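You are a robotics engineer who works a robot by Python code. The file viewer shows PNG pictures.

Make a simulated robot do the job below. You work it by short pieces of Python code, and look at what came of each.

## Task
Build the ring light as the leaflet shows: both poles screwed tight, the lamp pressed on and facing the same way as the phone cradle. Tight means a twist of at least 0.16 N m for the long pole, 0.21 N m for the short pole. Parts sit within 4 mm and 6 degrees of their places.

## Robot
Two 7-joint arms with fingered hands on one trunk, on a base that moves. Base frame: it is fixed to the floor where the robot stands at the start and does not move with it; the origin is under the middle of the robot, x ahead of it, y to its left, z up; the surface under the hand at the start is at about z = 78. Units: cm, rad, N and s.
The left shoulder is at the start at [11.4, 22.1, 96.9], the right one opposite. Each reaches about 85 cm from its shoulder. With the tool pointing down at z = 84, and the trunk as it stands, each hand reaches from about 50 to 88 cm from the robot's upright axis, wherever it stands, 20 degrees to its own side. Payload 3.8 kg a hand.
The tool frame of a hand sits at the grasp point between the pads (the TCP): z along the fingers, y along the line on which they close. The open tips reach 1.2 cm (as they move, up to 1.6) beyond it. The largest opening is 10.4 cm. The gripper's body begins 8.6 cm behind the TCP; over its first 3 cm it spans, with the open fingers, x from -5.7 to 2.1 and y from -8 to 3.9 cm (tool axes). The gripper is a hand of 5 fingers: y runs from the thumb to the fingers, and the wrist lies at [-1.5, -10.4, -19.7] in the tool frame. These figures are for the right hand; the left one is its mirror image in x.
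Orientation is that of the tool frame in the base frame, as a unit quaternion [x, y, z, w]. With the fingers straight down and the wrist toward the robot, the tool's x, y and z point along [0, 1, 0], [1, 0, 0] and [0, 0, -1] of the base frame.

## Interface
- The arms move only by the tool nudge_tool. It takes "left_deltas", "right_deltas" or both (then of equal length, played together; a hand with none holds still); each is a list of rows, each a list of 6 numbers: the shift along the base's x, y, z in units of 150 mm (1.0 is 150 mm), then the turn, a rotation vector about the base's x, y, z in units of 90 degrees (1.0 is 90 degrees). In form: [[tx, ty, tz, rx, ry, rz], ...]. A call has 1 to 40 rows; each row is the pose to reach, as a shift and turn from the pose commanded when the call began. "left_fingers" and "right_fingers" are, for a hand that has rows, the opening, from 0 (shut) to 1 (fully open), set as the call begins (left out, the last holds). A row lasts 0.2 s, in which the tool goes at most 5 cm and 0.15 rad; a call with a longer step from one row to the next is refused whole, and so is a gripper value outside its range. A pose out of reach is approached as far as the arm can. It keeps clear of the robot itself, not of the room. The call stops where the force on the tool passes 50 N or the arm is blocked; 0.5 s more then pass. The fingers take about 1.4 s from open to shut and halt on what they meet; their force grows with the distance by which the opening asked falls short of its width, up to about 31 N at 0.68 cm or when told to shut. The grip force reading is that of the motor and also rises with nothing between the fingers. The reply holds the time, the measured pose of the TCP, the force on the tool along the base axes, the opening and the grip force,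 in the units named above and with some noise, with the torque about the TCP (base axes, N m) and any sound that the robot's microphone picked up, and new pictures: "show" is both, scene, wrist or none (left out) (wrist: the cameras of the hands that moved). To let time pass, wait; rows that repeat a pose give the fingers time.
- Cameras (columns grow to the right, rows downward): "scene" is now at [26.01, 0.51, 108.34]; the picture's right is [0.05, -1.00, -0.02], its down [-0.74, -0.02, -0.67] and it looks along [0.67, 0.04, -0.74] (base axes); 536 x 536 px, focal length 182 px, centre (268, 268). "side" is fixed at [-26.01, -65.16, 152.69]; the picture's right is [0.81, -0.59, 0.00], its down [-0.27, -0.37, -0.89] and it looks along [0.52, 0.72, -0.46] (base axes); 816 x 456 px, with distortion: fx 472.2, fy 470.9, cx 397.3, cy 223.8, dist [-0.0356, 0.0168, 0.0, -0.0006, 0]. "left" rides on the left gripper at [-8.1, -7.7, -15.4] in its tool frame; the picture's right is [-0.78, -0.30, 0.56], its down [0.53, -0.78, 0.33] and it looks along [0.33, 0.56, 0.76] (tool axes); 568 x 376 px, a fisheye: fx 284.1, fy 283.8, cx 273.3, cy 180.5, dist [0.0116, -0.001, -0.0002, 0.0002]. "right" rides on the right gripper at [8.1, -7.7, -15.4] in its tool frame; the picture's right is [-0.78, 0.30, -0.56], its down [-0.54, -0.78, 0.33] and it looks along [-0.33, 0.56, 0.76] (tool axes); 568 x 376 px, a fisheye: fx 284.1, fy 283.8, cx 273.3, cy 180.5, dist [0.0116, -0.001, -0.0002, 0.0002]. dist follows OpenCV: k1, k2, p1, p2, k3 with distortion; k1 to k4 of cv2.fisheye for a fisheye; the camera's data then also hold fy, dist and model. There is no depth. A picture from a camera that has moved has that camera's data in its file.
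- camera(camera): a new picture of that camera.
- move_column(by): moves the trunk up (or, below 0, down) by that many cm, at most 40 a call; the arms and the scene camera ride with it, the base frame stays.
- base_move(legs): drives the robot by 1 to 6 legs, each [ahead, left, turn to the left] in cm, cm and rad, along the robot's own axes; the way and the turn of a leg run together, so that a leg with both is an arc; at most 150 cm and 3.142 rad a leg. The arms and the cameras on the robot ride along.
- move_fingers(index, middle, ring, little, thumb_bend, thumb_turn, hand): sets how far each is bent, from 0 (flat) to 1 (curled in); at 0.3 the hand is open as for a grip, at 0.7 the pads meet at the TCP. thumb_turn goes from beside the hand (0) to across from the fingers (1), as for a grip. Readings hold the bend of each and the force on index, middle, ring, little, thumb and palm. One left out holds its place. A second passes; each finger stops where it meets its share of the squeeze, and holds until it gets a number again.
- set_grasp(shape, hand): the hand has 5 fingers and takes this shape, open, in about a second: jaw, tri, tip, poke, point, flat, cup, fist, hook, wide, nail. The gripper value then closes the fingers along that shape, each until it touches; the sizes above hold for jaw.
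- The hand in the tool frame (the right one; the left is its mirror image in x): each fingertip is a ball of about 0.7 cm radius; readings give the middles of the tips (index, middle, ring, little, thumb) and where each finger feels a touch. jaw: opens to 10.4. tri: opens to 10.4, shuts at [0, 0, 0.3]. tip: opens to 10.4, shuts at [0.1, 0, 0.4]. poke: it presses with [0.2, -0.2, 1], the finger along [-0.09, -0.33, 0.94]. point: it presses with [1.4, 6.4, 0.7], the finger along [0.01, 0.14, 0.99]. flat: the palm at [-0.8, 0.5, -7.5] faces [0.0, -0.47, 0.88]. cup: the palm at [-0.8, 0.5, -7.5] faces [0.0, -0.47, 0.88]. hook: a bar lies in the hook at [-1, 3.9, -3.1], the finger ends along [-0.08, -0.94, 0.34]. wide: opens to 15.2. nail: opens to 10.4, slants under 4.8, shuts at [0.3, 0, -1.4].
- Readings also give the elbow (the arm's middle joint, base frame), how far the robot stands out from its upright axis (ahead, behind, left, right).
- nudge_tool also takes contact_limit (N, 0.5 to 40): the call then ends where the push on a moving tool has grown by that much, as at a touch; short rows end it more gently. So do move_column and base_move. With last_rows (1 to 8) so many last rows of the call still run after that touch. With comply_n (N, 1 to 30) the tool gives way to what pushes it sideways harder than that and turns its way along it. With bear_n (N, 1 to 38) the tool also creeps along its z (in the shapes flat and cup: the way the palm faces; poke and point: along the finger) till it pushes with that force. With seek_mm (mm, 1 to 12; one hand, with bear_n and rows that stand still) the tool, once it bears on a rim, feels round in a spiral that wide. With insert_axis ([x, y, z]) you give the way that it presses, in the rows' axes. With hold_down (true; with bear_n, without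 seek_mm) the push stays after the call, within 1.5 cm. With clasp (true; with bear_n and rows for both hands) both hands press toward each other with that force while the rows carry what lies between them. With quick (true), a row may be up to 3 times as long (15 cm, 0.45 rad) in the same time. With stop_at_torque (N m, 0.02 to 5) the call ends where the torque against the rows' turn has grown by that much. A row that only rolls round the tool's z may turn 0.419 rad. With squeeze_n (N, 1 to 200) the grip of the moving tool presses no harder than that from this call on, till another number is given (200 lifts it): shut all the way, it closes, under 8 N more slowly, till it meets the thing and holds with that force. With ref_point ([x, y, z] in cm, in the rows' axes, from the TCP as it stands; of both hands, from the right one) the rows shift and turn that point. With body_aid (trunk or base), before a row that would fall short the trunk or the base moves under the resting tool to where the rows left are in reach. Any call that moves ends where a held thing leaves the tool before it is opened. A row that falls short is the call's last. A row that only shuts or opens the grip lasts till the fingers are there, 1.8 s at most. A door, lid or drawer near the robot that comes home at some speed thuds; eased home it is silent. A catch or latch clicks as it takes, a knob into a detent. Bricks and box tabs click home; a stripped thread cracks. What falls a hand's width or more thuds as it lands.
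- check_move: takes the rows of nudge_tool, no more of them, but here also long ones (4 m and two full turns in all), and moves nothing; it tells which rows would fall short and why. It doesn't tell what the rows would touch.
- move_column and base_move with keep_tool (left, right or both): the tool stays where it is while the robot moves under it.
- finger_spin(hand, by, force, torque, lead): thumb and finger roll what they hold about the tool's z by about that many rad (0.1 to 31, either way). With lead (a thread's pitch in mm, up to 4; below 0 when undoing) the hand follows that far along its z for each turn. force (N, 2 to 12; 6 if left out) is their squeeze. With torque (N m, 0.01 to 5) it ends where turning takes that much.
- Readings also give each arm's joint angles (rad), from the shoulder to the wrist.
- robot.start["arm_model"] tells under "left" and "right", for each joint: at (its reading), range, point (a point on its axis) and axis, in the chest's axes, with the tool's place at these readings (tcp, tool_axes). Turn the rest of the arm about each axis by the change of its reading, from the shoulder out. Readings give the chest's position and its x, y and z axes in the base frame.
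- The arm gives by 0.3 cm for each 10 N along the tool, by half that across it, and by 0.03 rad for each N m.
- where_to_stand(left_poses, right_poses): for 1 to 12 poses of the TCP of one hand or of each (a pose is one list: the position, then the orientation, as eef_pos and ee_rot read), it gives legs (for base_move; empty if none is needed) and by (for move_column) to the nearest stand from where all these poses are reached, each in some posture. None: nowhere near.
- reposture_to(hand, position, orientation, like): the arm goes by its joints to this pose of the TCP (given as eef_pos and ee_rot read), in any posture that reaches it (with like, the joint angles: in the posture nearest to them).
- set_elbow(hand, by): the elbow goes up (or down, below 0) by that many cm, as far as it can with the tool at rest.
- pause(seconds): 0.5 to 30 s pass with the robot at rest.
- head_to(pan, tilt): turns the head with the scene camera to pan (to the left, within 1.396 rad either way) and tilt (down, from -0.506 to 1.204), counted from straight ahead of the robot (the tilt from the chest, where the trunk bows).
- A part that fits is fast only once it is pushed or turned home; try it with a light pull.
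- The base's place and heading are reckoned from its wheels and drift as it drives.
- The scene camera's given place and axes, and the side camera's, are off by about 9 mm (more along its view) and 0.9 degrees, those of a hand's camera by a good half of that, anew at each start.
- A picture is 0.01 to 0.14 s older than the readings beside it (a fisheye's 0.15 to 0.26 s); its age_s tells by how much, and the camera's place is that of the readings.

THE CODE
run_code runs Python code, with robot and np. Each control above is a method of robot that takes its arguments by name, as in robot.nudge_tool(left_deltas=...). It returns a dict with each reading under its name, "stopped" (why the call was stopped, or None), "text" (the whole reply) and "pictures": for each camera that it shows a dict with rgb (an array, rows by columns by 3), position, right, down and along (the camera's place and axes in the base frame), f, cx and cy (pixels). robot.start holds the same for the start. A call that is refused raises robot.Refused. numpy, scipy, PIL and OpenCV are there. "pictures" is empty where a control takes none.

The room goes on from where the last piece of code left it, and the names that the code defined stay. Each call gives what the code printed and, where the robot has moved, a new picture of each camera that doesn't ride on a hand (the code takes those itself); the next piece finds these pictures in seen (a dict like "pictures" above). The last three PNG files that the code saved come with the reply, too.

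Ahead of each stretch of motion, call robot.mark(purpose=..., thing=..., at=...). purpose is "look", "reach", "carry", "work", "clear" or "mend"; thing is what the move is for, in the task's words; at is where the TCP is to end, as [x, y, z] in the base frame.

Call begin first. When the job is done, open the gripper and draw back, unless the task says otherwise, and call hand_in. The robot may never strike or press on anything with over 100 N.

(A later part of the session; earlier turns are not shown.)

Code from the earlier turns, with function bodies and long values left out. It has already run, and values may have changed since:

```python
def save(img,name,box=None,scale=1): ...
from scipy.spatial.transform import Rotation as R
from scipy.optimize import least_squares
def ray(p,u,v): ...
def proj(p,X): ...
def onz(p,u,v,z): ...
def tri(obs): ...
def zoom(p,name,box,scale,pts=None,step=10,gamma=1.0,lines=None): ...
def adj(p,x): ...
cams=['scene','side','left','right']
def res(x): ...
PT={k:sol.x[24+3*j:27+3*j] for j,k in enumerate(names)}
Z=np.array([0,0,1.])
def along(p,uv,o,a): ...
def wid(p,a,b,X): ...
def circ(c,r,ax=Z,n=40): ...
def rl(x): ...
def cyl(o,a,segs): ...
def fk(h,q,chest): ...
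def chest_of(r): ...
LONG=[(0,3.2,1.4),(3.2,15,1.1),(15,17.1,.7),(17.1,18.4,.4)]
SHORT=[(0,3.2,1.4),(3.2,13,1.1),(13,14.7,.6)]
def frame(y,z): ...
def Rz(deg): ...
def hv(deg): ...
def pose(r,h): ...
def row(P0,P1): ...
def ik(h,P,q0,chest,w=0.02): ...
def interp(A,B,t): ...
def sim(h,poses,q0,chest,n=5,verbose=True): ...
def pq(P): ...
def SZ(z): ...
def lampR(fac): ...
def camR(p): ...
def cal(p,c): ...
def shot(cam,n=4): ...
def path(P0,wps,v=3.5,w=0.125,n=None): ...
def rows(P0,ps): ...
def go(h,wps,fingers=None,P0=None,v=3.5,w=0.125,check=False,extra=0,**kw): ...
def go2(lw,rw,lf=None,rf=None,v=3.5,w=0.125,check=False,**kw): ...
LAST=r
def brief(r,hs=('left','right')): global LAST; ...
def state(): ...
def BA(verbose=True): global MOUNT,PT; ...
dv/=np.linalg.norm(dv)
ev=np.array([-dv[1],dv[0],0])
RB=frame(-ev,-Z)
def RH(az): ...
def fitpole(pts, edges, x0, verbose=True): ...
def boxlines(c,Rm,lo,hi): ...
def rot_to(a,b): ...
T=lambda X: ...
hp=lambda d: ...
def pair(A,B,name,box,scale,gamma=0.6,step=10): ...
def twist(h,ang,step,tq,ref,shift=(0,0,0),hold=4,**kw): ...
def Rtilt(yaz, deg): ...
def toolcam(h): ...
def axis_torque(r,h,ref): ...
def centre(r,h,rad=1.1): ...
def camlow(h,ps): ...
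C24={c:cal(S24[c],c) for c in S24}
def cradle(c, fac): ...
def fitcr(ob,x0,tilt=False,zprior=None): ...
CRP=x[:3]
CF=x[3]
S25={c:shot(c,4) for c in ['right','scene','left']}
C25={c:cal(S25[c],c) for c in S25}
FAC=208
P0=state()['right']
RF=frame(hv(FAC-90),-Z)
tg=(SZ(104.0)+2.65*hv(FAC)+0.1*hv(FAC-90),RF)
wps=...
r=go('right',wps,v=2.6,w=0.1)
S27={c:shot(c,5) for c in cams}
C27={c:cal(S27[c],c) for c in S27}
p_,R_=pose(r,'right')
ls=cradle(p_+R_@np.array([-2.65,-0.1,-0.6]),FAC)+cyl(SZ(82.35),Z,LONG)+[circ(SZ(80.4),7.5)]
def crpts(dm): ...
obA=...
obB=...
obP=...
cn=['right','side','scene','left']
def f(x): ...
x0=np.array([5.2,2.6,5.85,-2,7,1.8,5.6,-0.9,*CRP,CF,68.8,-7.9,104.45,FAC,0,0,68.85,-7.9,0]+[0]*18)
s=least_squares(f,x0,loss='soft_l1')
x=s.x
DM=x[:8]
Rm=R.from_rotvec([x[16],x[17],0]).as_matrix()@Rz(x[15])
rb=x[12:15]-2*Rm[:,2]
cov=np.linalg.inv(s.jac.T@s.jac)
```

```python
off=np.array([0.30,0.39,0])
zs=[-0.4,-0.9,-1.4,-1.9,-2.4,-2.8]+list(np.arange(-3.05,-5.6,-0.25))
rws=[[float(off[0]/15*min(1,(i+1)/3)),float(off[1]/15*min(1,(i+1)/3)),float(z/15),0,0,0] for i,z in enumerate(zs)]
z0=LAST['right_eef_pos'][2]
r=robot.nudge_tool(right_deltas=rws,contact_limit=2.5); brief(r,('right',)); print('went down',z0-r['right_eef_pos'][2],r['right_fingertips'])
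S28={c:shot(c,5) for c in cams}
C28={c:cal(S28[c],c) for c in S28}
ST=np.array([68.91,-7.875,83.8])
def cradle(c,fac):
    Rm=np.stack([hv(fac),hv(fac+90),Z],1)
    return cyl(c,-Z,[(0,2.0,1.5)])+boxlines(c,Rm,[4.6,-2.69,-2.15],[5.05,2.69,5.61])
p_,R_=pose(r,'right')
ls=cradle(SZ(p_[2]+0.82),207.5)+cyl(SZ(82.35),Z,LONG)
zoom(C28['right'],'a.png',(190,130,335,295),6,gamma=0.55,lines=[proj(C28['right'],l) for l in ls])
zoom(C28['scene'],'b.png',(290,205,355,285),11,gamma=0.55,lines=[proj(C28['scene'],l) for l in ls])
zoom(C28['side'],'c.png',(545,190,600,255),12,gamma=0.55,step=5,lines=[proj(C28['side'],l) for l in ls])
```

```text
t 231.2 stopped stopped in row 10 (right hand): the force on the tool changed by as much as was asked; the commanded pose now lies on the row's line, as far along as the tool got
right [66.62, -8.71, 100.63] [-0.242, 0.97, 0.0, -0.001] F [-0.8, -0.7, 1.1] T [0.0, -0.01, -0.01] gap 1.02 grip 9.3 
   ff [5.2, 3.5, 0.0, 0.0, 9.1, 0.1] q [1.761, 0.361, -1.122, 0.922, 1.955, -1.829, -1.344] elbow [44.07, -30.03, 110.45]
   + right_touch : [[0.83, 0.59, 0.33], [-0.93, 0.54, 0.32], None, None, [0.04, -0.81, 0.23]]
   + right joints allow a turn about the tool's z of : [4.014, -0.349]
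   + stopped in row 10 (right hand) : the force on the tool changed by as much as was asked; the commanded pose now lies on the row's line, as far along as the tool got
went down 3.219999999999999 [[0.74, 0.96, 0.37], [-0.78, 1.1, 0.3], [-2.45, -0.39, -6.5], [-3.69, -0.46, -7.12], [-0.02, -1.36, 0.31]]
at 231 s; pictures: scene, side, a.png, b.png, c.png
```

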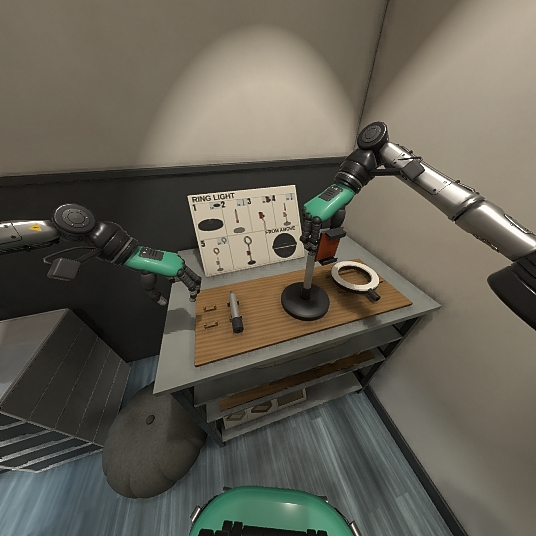

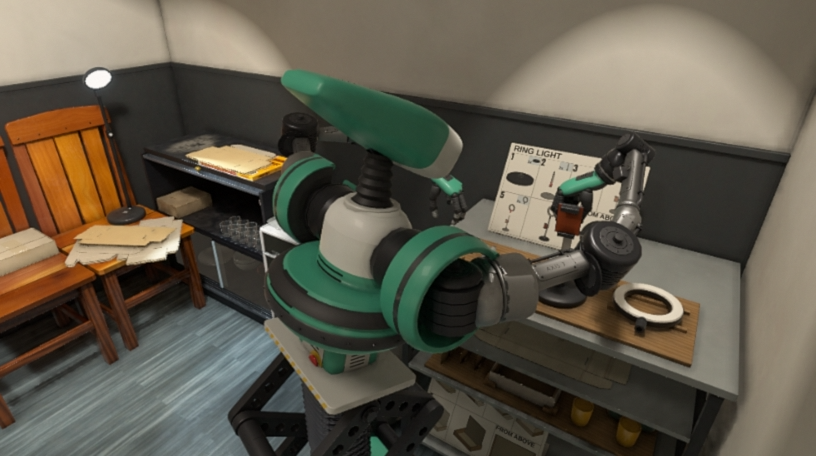

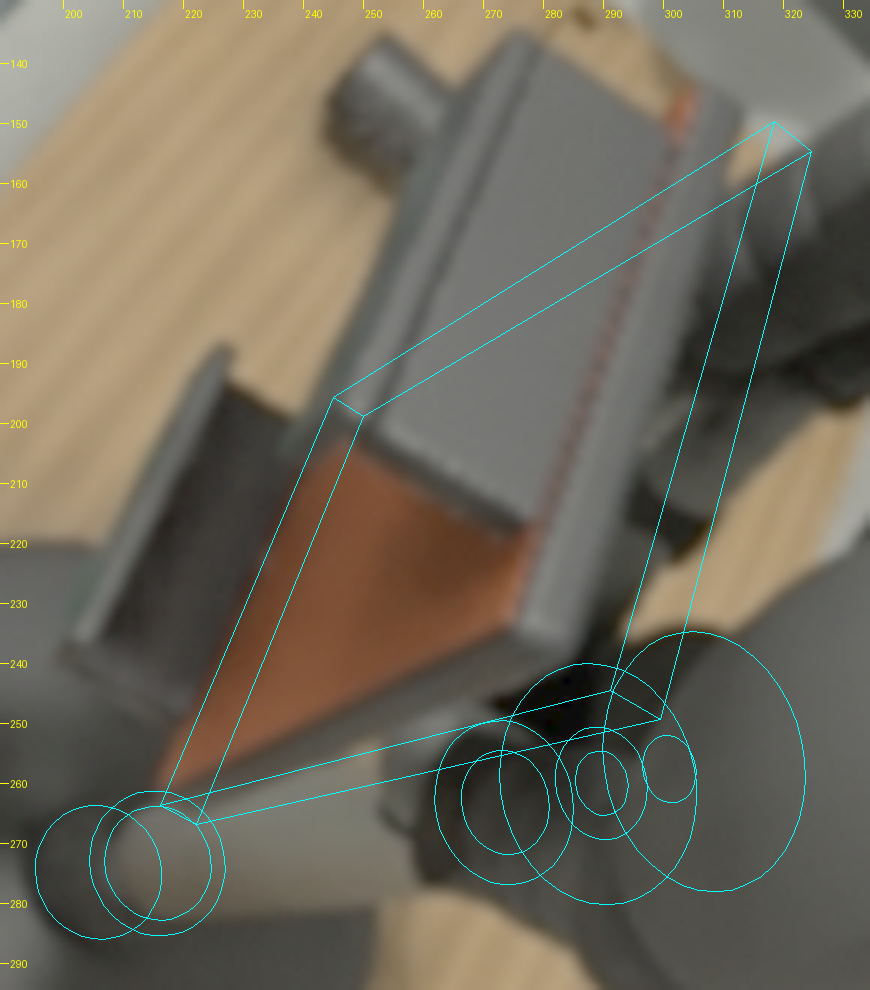

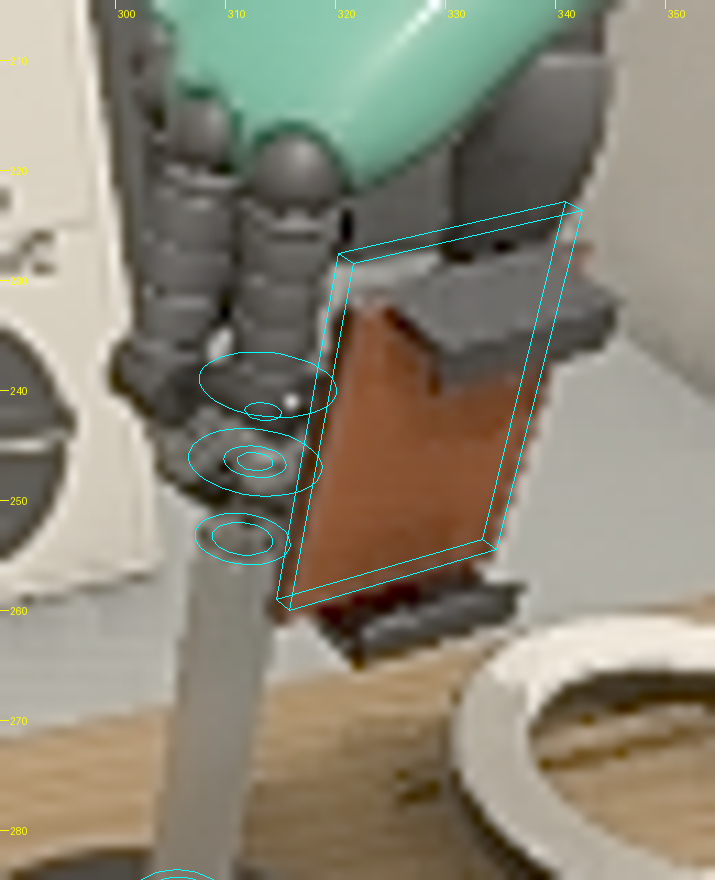

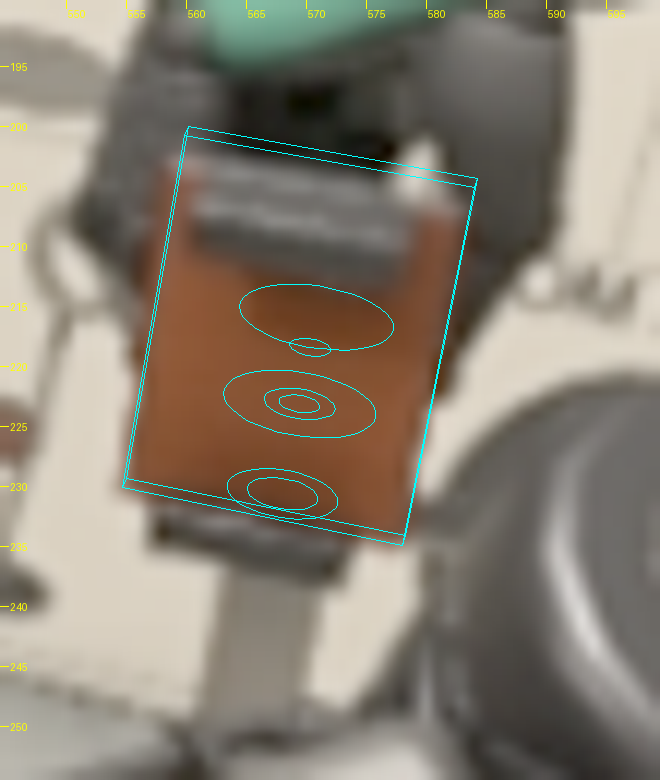

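```python
def fitB(Cc,obB,obP,x0,obL=()):
    M=crpts(DM); cn=list(Cc)
    def f(x):
        Cs={c:adj(Cc[c],np.concatenate([x[8+3*i:11+3*i],np.zeros(3)])) for i,c in enumerate(cn)}; r=list(x[8:]/0.15)
        Rm=R.from_rotvec([x[4],x[5],0]).as_matrix()@Rz(x[3])
        for c,o,sg in obB:
            for k,uv in o.items(): r+=list((proj(Cs[c],x[:3]+Rm@np.array(M[k]))[0]-uv)/sg)
        for c,z,uv,sg in obP: r+=list((proj(Cs[c],[x[6],x[7],z])[0]-uv)/sg)
        for c,uv,sg in obL:
            c0,d=ray(Cs[c],*uv); n=np.cross(d,Z); n/=np.linalg.norm(n); P=np.array([x[6],x[7],92])-c0
            r.append(P@n/np.linalg.norm(P)*Cs[c]['f']/sg)
        r+=list((x[6:8]-ST[:2])/0.15)
        return np.array(r)
    s=least_squares(f,list(x0)+[0,0,ST[0],ST[1]]+[0]*3*len(cn),loss='soft_l1'); x=s.x
    Rm=R.from_rotvec([x[4],x[5],0]).as_matrix()@Rz(x[3])
    print('rms',np.sqrt(np.mean(s.fun**2)),'ring top',x[:3],'bottom',x[:3]-2*Rm[:,2],'facing',x[3],'axis',Rm[:,2],'tilt',np.degrees(np.arccos(Rm[2,2])),'pole',x[6:8]); return x[:3],Rm,x[6:8]
c_,Rm_,pp_=fitB(C28,[('right',dict(tf=(305.5,143),tn=(274.5,233.5),bn=(215,260.5),jf=(276,134.5),jn=(247,200),lf=(226.5,186),ln=(200.5,236)),0.8),
 ('side',dict(bf=(555,230),bn=(578.5,235),tn=(583,206.3),tf=(558.5,202.5)),0.6),('scene',dict(bf=(315.5,261),bn=(334.5,256),tf=(322,230.5)),0.7)],
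 [('right',85.65,(215.7,272.5),0.8)],[68.9,-7.9,101.4,207],[('side',(565.3,245),0.5),('scene',(308.7,270),0.5),('right',(245,268),0.8)])
```

```text
rms 0.6267885863901662 ring top [ 68.762  -7.895 101.626] bottom [68.909 -7.833 99.632] facing 206.35590267286338 axis [-0.074 -0.031  0.997] tilt 4.581845790813162 pole [68.908 -7.859]
at 231 s; pictures: none, as the robot has not moved
```

```python
p_,R_=pose(LAST,'right'); rb=c_-2*Rm_[:,2]
rv=R.from_matrix(rot_to(Rm_[:,2],Z)).as_rotvec()/(np.pi/2)
rws=[[0,0,float(z/15)]+[float(v) for v in rv*f] for z,f in [(0.08,0.3),(0.12,0.7),(0.12,1)]]
r=robot.nudge_tool(right_deltas=rws,ref_point=[float(v) for v in rb-p_],right_fingers=0,squeeze_n=24); brief(r,('right',))
z0=LAST['right_eef_pos'][2]
robot.mark(purpose='work',thing='phone cradle',at=[66.6,-8.7,98.7])
r=robot.nudge_tool(right_deltas=[[0]*6]*5,bear_n=4,seek_mm=2.5,insert_axis=[0,0,-1]); brief(r,('right',)); print('went down',z0-r['right_eef_pos'][2],r['right_fingertips'])
S29={c:shot(c,5) for c in cams}
C29={c:cal(S29[c],c) for c in S29}
ls=cradle(SZ(99.35),207)+cyl(SZ(82.35),Z,LONG)
zoom(C29['right'],'a.png',(190,130,335,295),6,gamma=0.55,lines=[proj(C29['right'],l) for l in ls])
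zoom(C29['scene'],'b.png',(290,205,355,285),11,gamma=0.55,lines=[proj(C29['scene'],l) for l in ls])
zoom(C29['side'],'c.png',(545,190,600,255),12,gamma=0.55,step=5,lines=[proj(C29['side'],l) for l in ls])
```

```text
t 232.1 stopped None
right [66.74, -8.49, 100.92] [-0.239, 0.97, -0.005, -0.041] F [-0.1, 0.2, -1.0] T [-0.01, 0.01, 0.0] gap 0.85 grip 18.9 
   ff [9.5, 8.5, 0.1, 0.1, 18.1, 0.0] q [1.796, 0.279, -1.138, 0.763, 1.957, -1.906, -1.358] elbow [44.76, -27.37, 111.12]
   + right_touch : [[0.75, 0.6, 0.4], [-0.84, 0.58, 0.27], None, None, [-0.04, -0.84, 0.36]]
   + right joints allow a turn about the tool's z of : [3.84, -0.175]
t 238.7 stopped stopped in row 5 (right hand): it sank and bears again, or is held from two sides; the commanded pose is now the measured one
right [66.73, -8.84, 98.77] [-0.232, 0.972, -0.009, -0.029] F [0.7, -1.7, 1.1] T [0.03, -0.01, -0.07] gap 0.68 grip 23.8 
   ff [10.1, 12.4, 0.0, 0.0, 24.4, 0.0] q [1.738, 0.33, -1.124, 0.867, 1.925, -1.852, -1.335] elbow [44.22, -29.33, 109.65]
   + left_mean force : [0.02, -0.1, -0.03]
   + right_mean force : [0.1, -0.47, 0.93]
   + right_touch : [[0.95, 0.41, 0.3], [-0.5, 0.48, 0.26], None, None, [-0.12, -0.99, 0.23]]
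   + right joints allow a turn about the tool's z of : [4.014, -0.349]
   + the right tool went since the first touch : [0.02, -0.24, -1.92]
   + stopped in row 5 (right hand) : it sank and bears again, or is held from two sides; the commanded pose is now the measured one
went down 2.1500000000000057 [[0.99, 0.84, 0.29], [-0.53, 0.92, 0.3], [-2.55, -0.32, -6.39], [-3.72, -0.56, -6.99], [-0.11, -1.43, 0.3]]
at 239 s; pictures: scene, side, a.png, b.png, c.png
```

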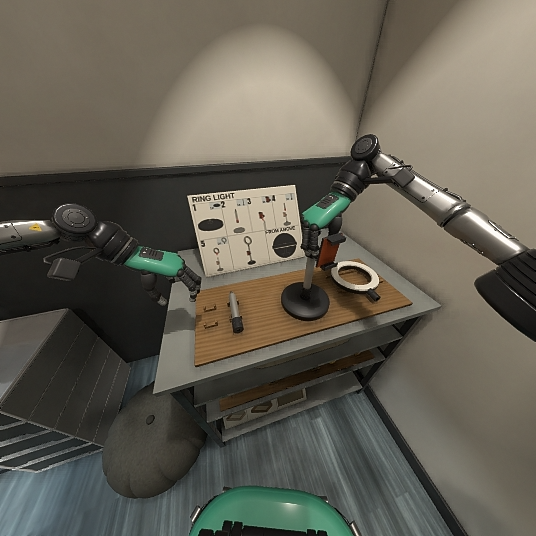

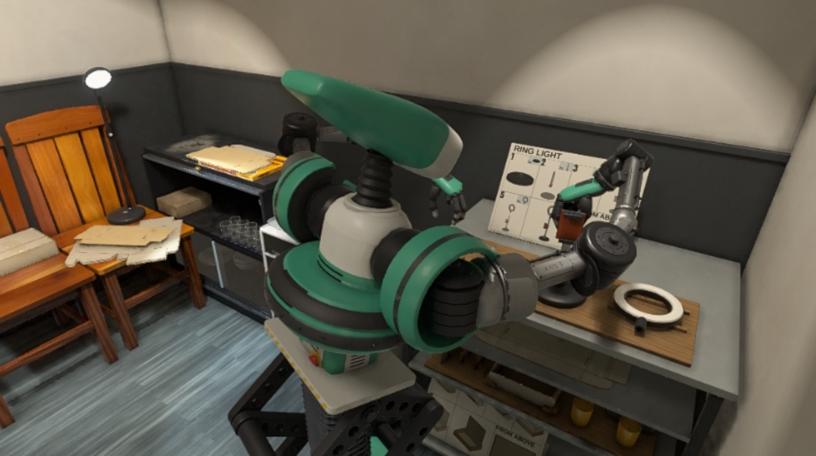

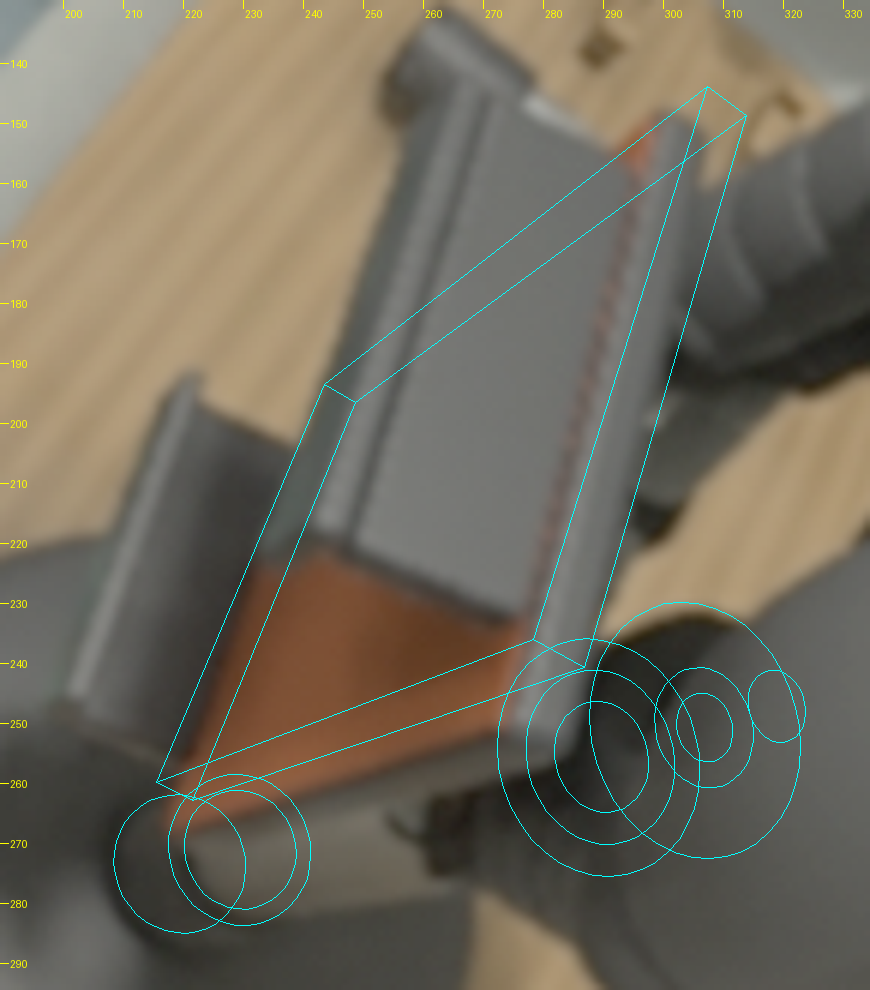

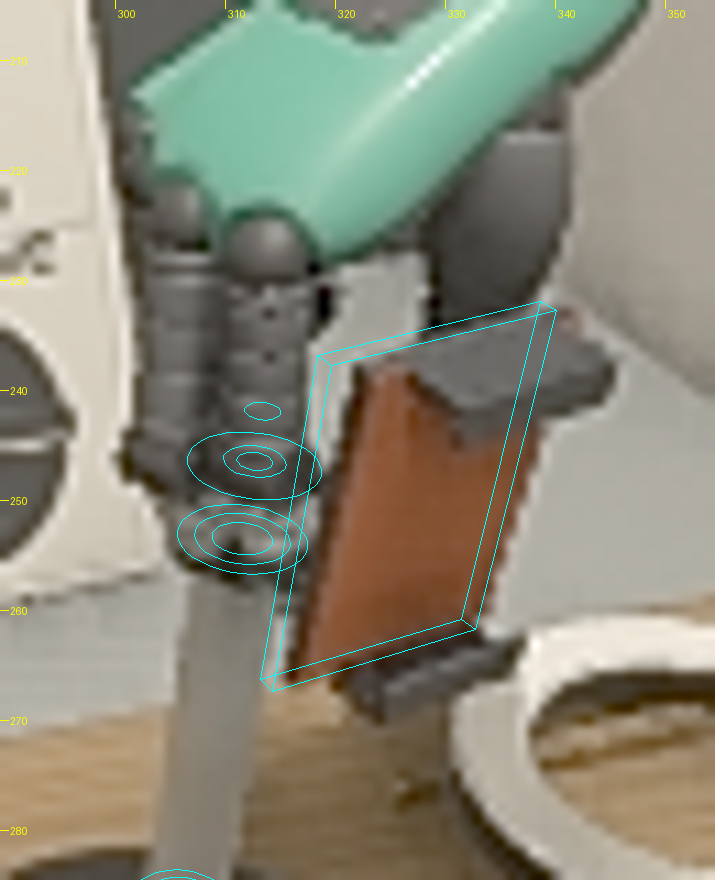

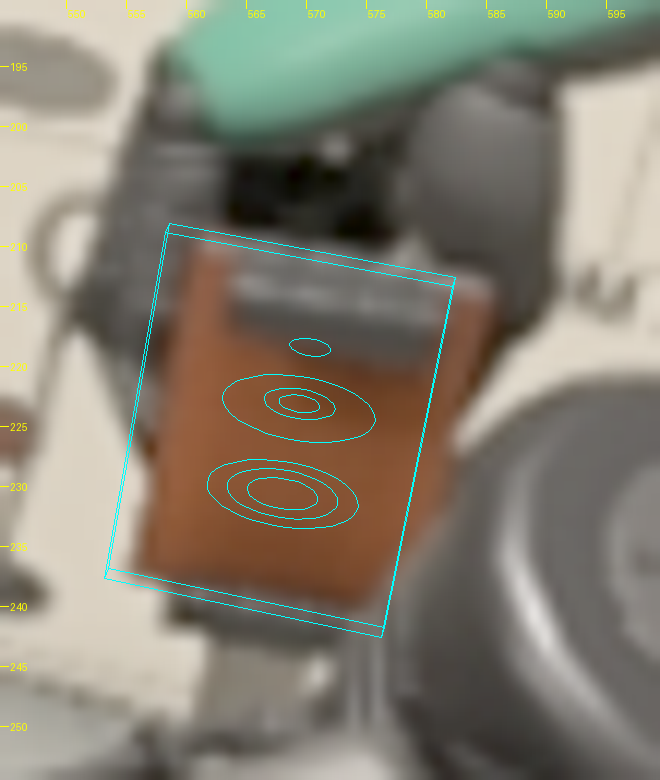

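```python
ch=chest_of(LAST); gS=PT['Ssock']+8.2*dv; gS[2]=80.9
A=(gS+8*Z,RB); B=(np.array([63,8,112.]),RH(-48)); Cc=(SZ(111.5)+2*hv(-48),RH(-48))
seq=[(gS+4*Z,RB),(gS,RB),A]+[interp(A,B,t) for t in (0.25,0.5,0.75,1)]+[Cc,(SZ(108.3)+2*hv(-48),RH(-48)),(SZ(108.3)+2*hv(-32),RH(-32)),(SZ(108.3)+2*hv(-72),RH(-72))]
sim('left',seq,LAST['left_joint angles'],ch)
print(robot.check_move(left_deltas=[row(state()['left'],p) for p in seq])['text'])
sim('right',[(SZ(112),frame(hv(100),-Z)),(SZ(124),frame(hv(30),-Z)),(SZ(113),frame(hv(30),-Z)),(SZ(105)+10*hv(-80),Rtilt(80,10)),(SZ(83)+5.7*hv(-90),Rtilt(90,10))],LAST['right_joint angles'],ch)
```

```text
[64.2 13.6 84.9] q [ 1.65  0.92 -1.54  1.65 -1.29  0.95  2.52] err 0.00 worst 0.00 elbow [ 36.  44. 107.] wrist [ 62.  24. 105.]
   [64.2 13.6 80.9] q [ 1.52  0.91 -1.48  1.63 -1.36  0.92  2.49] err 0.00 worst 0.00 elbow [ 36.  43. 104.] wrist [ 62.  24. 101.]
   [64.2 13.6 88.9] q [ 1.69  0.93 -1.48  1.67 -1.28  1.04  2.56] err 0.00 worst 0.00 elbow [ 36.  44. 108.] wrist [ 62.  24. 109.]
   [63.9 12.2 94.7] q [ 1.63  1.08 -1.34  1.88 -1.26  0.84  2.23] err 0.00 worst 0.00 elbow [ 32.  47. 108.] wrist [ 57.  25. 111.]
   [ 63.6  10.8 100.4] q [ 1.48  1.17 -1.15  1.98 -1.06  0.7   1.7 ] err 0.00 worst 0.00 elbow [ 29.  48. 107.] wrist [ 54.  27. 112.]
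   [ 63.3   9.4 106.2] q [ 1.27  1.15 -0.89  1.96 -0.75  0.71  1.05] err 0.00 worst 0.00 elbow [ 29.  48. 104.] wrist [ 55.  29. 113.]
   [ 63.   8. 112.] q [ 1.18  1.01 -0.71  1.83 -0.56  0.91  0.51] err 0.00 worst 0.00 elbow [ 31.  46. 101.] wrist [ 58.  30. 113.]
   [ 70.2  -9.4 111.5] q [ 1.45  0.48 -1.    1.47 -0.8   0.73  0.57] err 0.00 worst 0.00 elbow [ 42.  33. 102.] wrist [ 65.  12. 113.]
   [ 70.2  -9.4 108.3] q [ 1.39  0.49 -1.01  1.48 -0.78  0.72  0.49] err 0.00 worst 0.00 elbow [ 41.  34. 101.] wrist [ 65.  12. 110.]
   [ 70.6  -8.9 108.3] q [ 1.53  0.62 -1.25  1.72 -1.06  0.25  0.89] err 0.00 worst 0.00 elbow [ 41.  37. 104.] wrist [ 59.  10. 110.]
   [ 69.5  -9.8 108.3] q [ 1.56  0.26 -1.07  0.91 -0.49  1.35  0.21] err 0.00 worst 0.00 elbow [ 44.  27. 104.] wrist [ 73.  12. 110.]
every row is in reach
left fingertips at the last pose, as now bent (base frame): [[66.6, -11.1, 107.4], [66.6, -11.1, 109.1], [68.5, -4.2, 110.8], [68.4, -3.6, 111.9], [72.8, -9.0, 108.3]]
   [ 68.9  -7.9 112. ] q [ 2.05  0.25 -1.25  0.64  2.06 -1.8  -1.13] err 0.00 worst 0.00 elbow [ 44. -27. 118.] wrist [ 72. -18. 132.]
   [ 68.9  -7.9 124. ] q [ 2.3   0.39 -1.31  1.03  1.65 -1.57  0.2 ] err 0.00 worst 0.00 elbow [ 40. -31. 124.] wrist [ 61. -14. 144.]
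   [ 68.9  -7.9 113. ] q [ 2.09  0.58 -1.33  1.41  1.56 -1.41  0.35] err 0.00 worst 0.00 elbow [ 40. -36. 118.] wrist [ 61. -14. 133.]
   [ 70.6 -17.7 105. ] q [ 1.73  0.68 -1.04  1.08  1.98 -1.53 -0.93] err 0.00 worst 0.00 elbow [ 40. -39. 110.] wrist [ 70. -31. 123.]
   [ 68.9 -13.6  83. ] q [ 1.29  0.62 -0.98  1.14  1.87 -1.36 -1.24] err 0.00 worst 0.00 elbow [ 39. -37.  99.] wrist [ 70. -27. 101.]
at 239 s; pictures: scene, side
```

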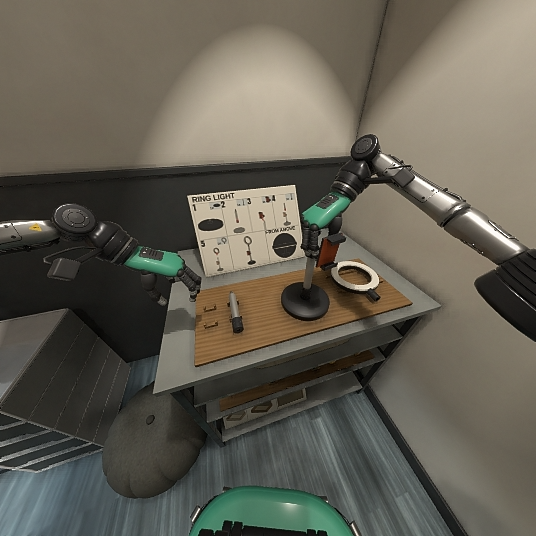

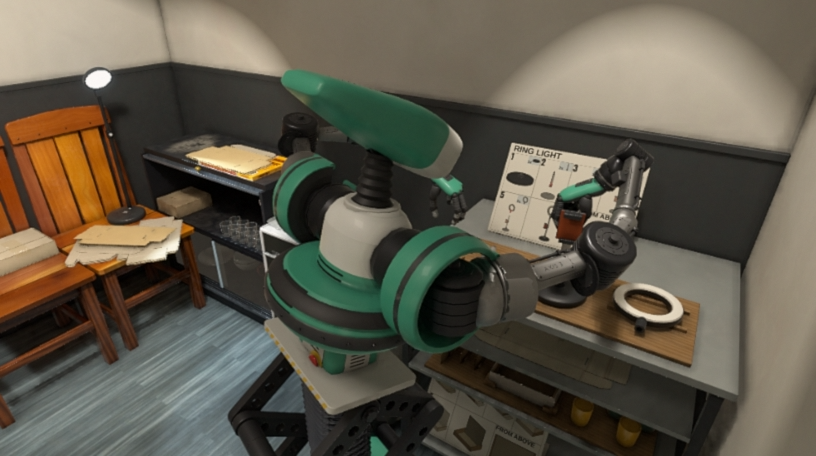

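```python
s=state(); PRc=s['right']
rw=[(PRc[0]+[0.1,0.05,4],PRc[1]),(PRc[0]+[0.4,0.2,9.5],PRc[1]),(SZ(123.5),frame(hv(30),-Z))]
rp=[PRc]*3+path(PRc,rw,2.8,0.12); n=len(rp)
lp=path(s['left'],[(gS+[-0.8,1.2,6.5],RB),(gS+4*Z,RB)],2.5,0.1,n)
a=dict(left_deltas=rows(s['left'],lp),right_deltas=rows(PRc,rp)); print(n,robot.check_move(**a)['text'])
robot.mark(purpose='reach',thing='short pole',at=[float(v) for v in gS])
r=robot.nudge_tool(**a,right_fingers=0.4); brief(r)
r=robot.set_grasp(shape='tip',hand='right'); LAST=r
S30={c:shot(c,5) for c in cams}
C30={c:cal(S30[c],c) for c in S30}
ls=cradle(SZ(99.35),213)+cyl(SZ(82.35),Z,LONG)+cyl(PT['Ssock'],dv,SHORT)
zoom(C30['left'],'a.png',(200,80,460,300),4.5,gamma=0.6,step=20,lines=[proj(C30['left'],l) for l in ls])
zoom(C30['scene'],'b.png',(285,215,355,305),11,gamma=0.55,lines=[proj(C30['scene'],l) for l in ls])
zoom(C30['right'],'c.png',(110,225,220,335),10,gamma=0.55,lines=[proj(C30['right'],l) for l in ls])
```

```text
23 right hand would fall short: row 9, 10, 11, 12 (row 9: joint 6 at its end (1 is at the shoulder); short by 0.7 cm and 0.0 rad; another posture of the arm reaches the last pose; with body_aid the robot looks for a place from which the rows are in reach)
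left fingertips at the last pose, as now bent (base frame): [[64.4, 10.3, 84.5], [66.0, 10.9, 84.5], [66.3, 15.2, 90.5], [67.3, 15.6, 91.1], [63.1, 16.7, 84.6]]
right fingertips at the last pose, as now bent (base frame): [[69.0, -6.6, 123.2], [69.9, -7.8, 123.2], [69.7, -10.2, 129.9], [70.3, -11.3, 130.4], [67.7, -8.6, 123.2]]
t 241.2 stopped None
left [60.31, 19.62, 90.76] [0.985, 0.17, -0.003, 0.003] F [-0.2, 0.2, 0.4] T [0.01, -0.01, -0.03] gap 5.02 grip 0.1 
   ff [0.0, 0.0, 0.0, 0.1, 0.1, 0.0] q [2.238, 1.089, -2.131, 1.796, -0.93, 0.888, 2.344] elbow [30.51, 47.28, 115.62]
right [67.12, -8.51, 111.53] [-0.215, 0.976, -0.009, -0.028] F [0.3, 0.3, 0.0] T [0.03, -0.01, -0.01] gap 4.21 grip 0.1 
   ff [0.0, 0.0, 0.0, 0.0, 0.1, 0.1] q [2.087, 0.066, -1.356, 0.288, 2.136, -2.03, -1.459] elbow [43.6, -20.91, 119.75]
   + right hand out of reach, approached as far as the arm can : row 9 (row 9: joint 6 at its end (1 is at the shoulder); short by 0.4 cm and 0.0 rad)
   + left joints allow a turn about the tool's z of : [5.585, -0.349]
   + right joints allow a turn about the tool's z of : [3.491, 0.0]
at 253 s; pictures: scene, side, a.png, b.png, c.png
```

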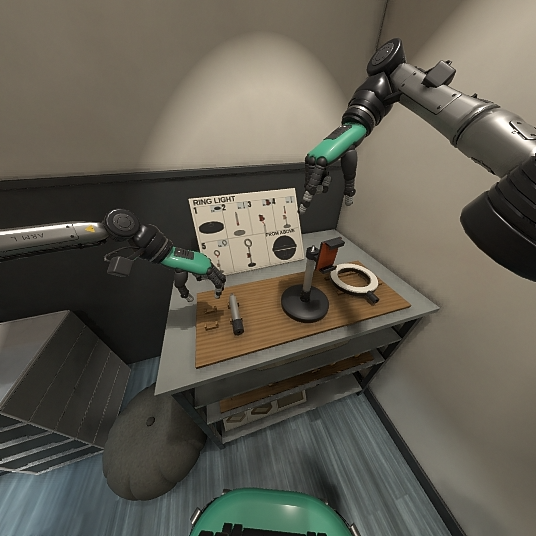

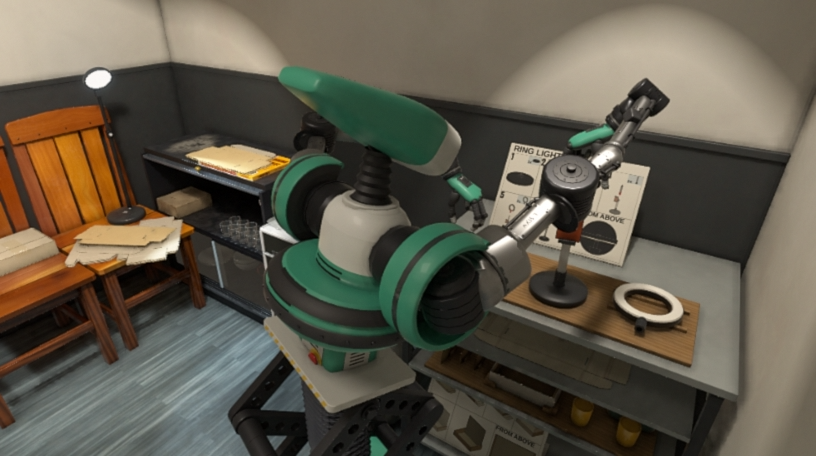

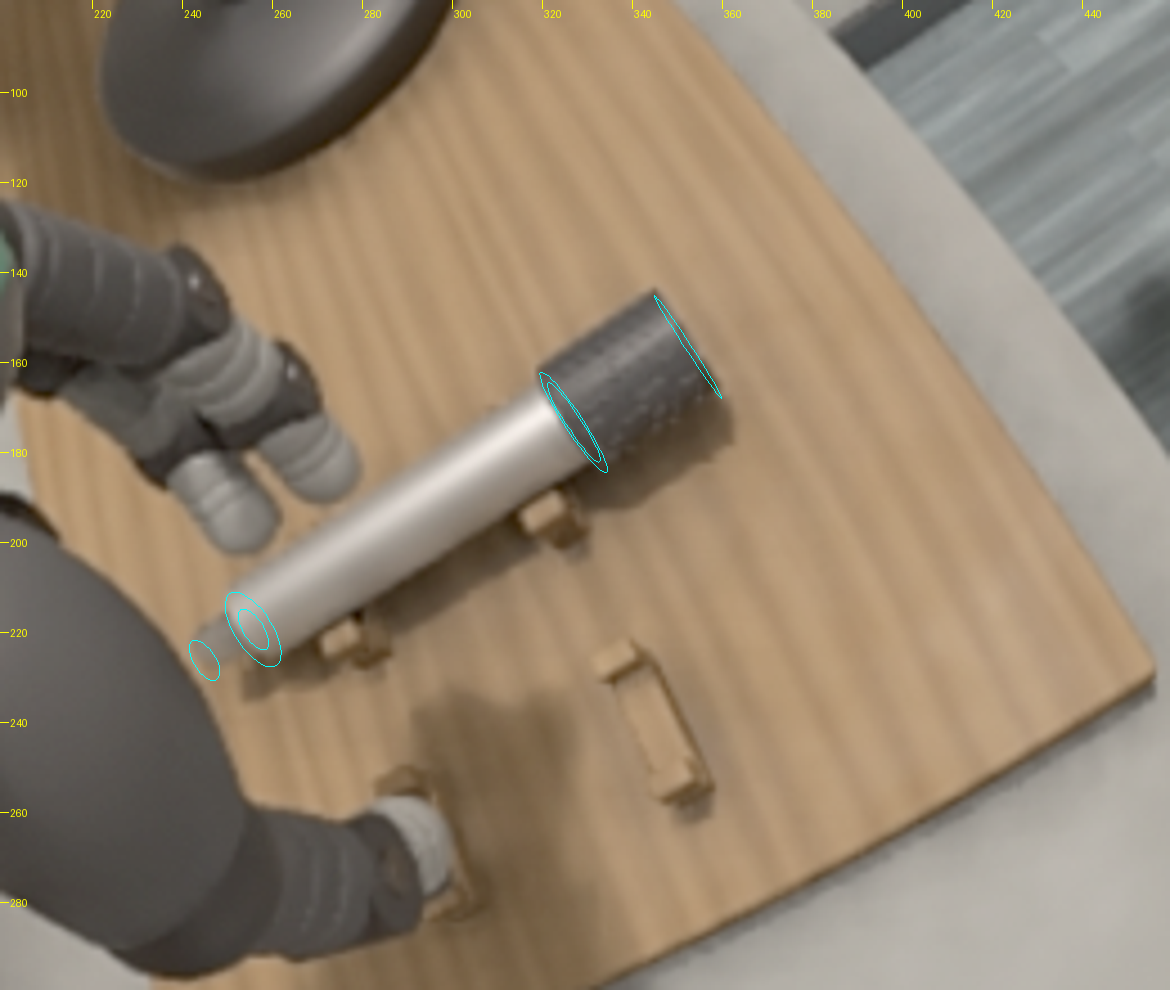

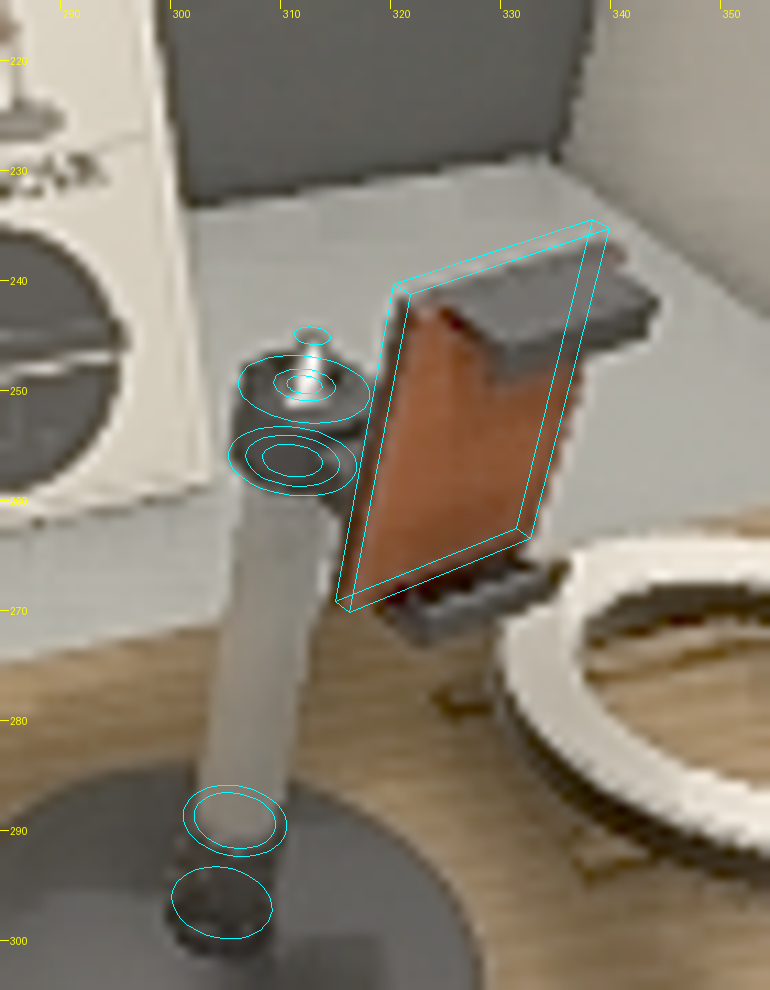

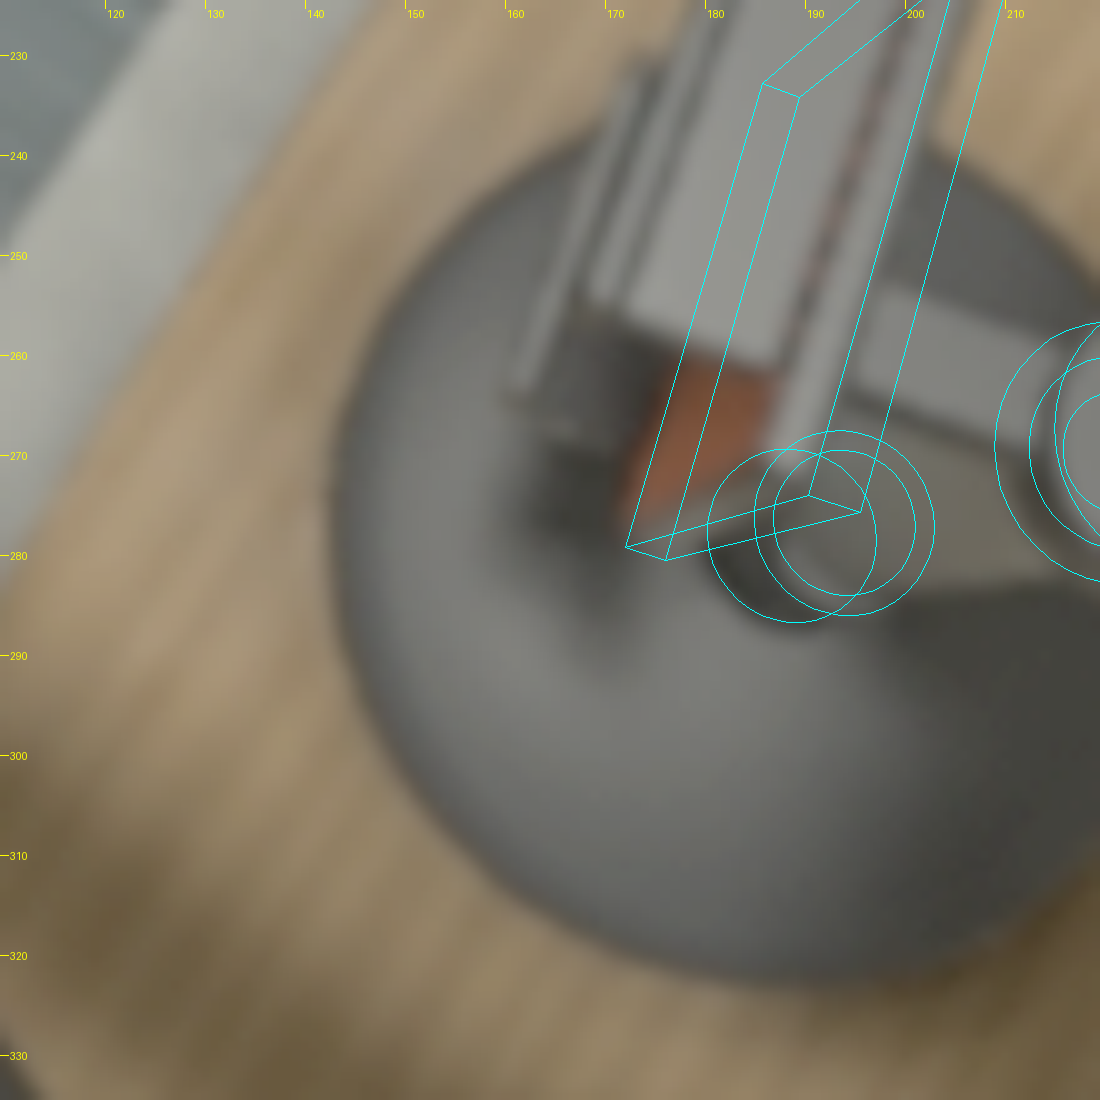

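```python
def do(**a):
    chk=robot.check_move(**{k:v for k,v in a.items() if k.endswith('_deltas')})
    if not chk['text'].startswith('every row is in reach'):
        print('NOT RUN',chk['text']); return None
    r=robot.nudge_tool(**a); brief(r,[h for h in ('left','right') if h+'_deltas' in a]); return r
s=state(); PRc=s['right']
rp=path(PRc,[(SZ(112.5)+[-1,0,0],frame(hv(88),-Z)),(SZ(123.5),frame(hv(30),-Z))],2.8,0.125); n=len(rp)
gS=PT['Ssock']+8.25*dv-0.08*ev; gS[2]=80.9
lp=path(s['left'],[(gS+[-0.3,0.5,5.5],RB),(gS+3.2*Z,RB)],2.5,0.1,n)
robot.mark(purpose='reach',thing='short pole',at=[float(v) for v in gS])
r=do(left_deltas=rows(s['left'],lp),right_deltas=rows(PRc,rp),right_fingers=0.42)
S31={c:shot(c,5) for c in cams}
C31={c:cal(S31[c],c) for c in S31}
zoom(C31['left'],'a.png',(200,80,460,300),4.5,gamma=0.6,step=20,lines=[proj(C31['left'],l) for l in ls])
zoom(C31['right'],'c.png',(120,220,230,330),10,gamma=0.55,lines=[proj(C31['right'],l) for l in ls])
```

```text
t 257.1 stopped None
left [64.4, 13.69, 84.02] [0.985, 0.17, 0.002, 0.0] F [0.1, -0.1, -0.2] T [0.01, 0.01, -0.01] gap 5.02 grip 0.2 
   ff [0.1, 0.0, 0.0, 0.1, 0.0, 0.0] q [2.042, 0.838, -2.11, 1.634, -0.93, 0.703, 2.349] elbow [36.66, 42.01, 114.22]
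right [69.03, -7.93, 123.42] [0.501, 0.865, 0.003, -0.001] F [0.1, -0.2, 0.3] T [0.02, 0.0, 0.0] gap 4.21 grip 0.1 
   ff [0.0, 0.0, 0.0, 0.1, 0.1, 0.1] q [2.374, 0.431, -1.51, 1.066, 1.805, -1.461, 0.204] elbow [38.61, -31.5, 125.68]
   + left joints allow a turn about the tool's z of : [5.585, -0.349]
   + right joints allow a turn about the tool's z of : [1.571, -0.698]
at 257 s; pictures: scene, side, a.png, c.png
```

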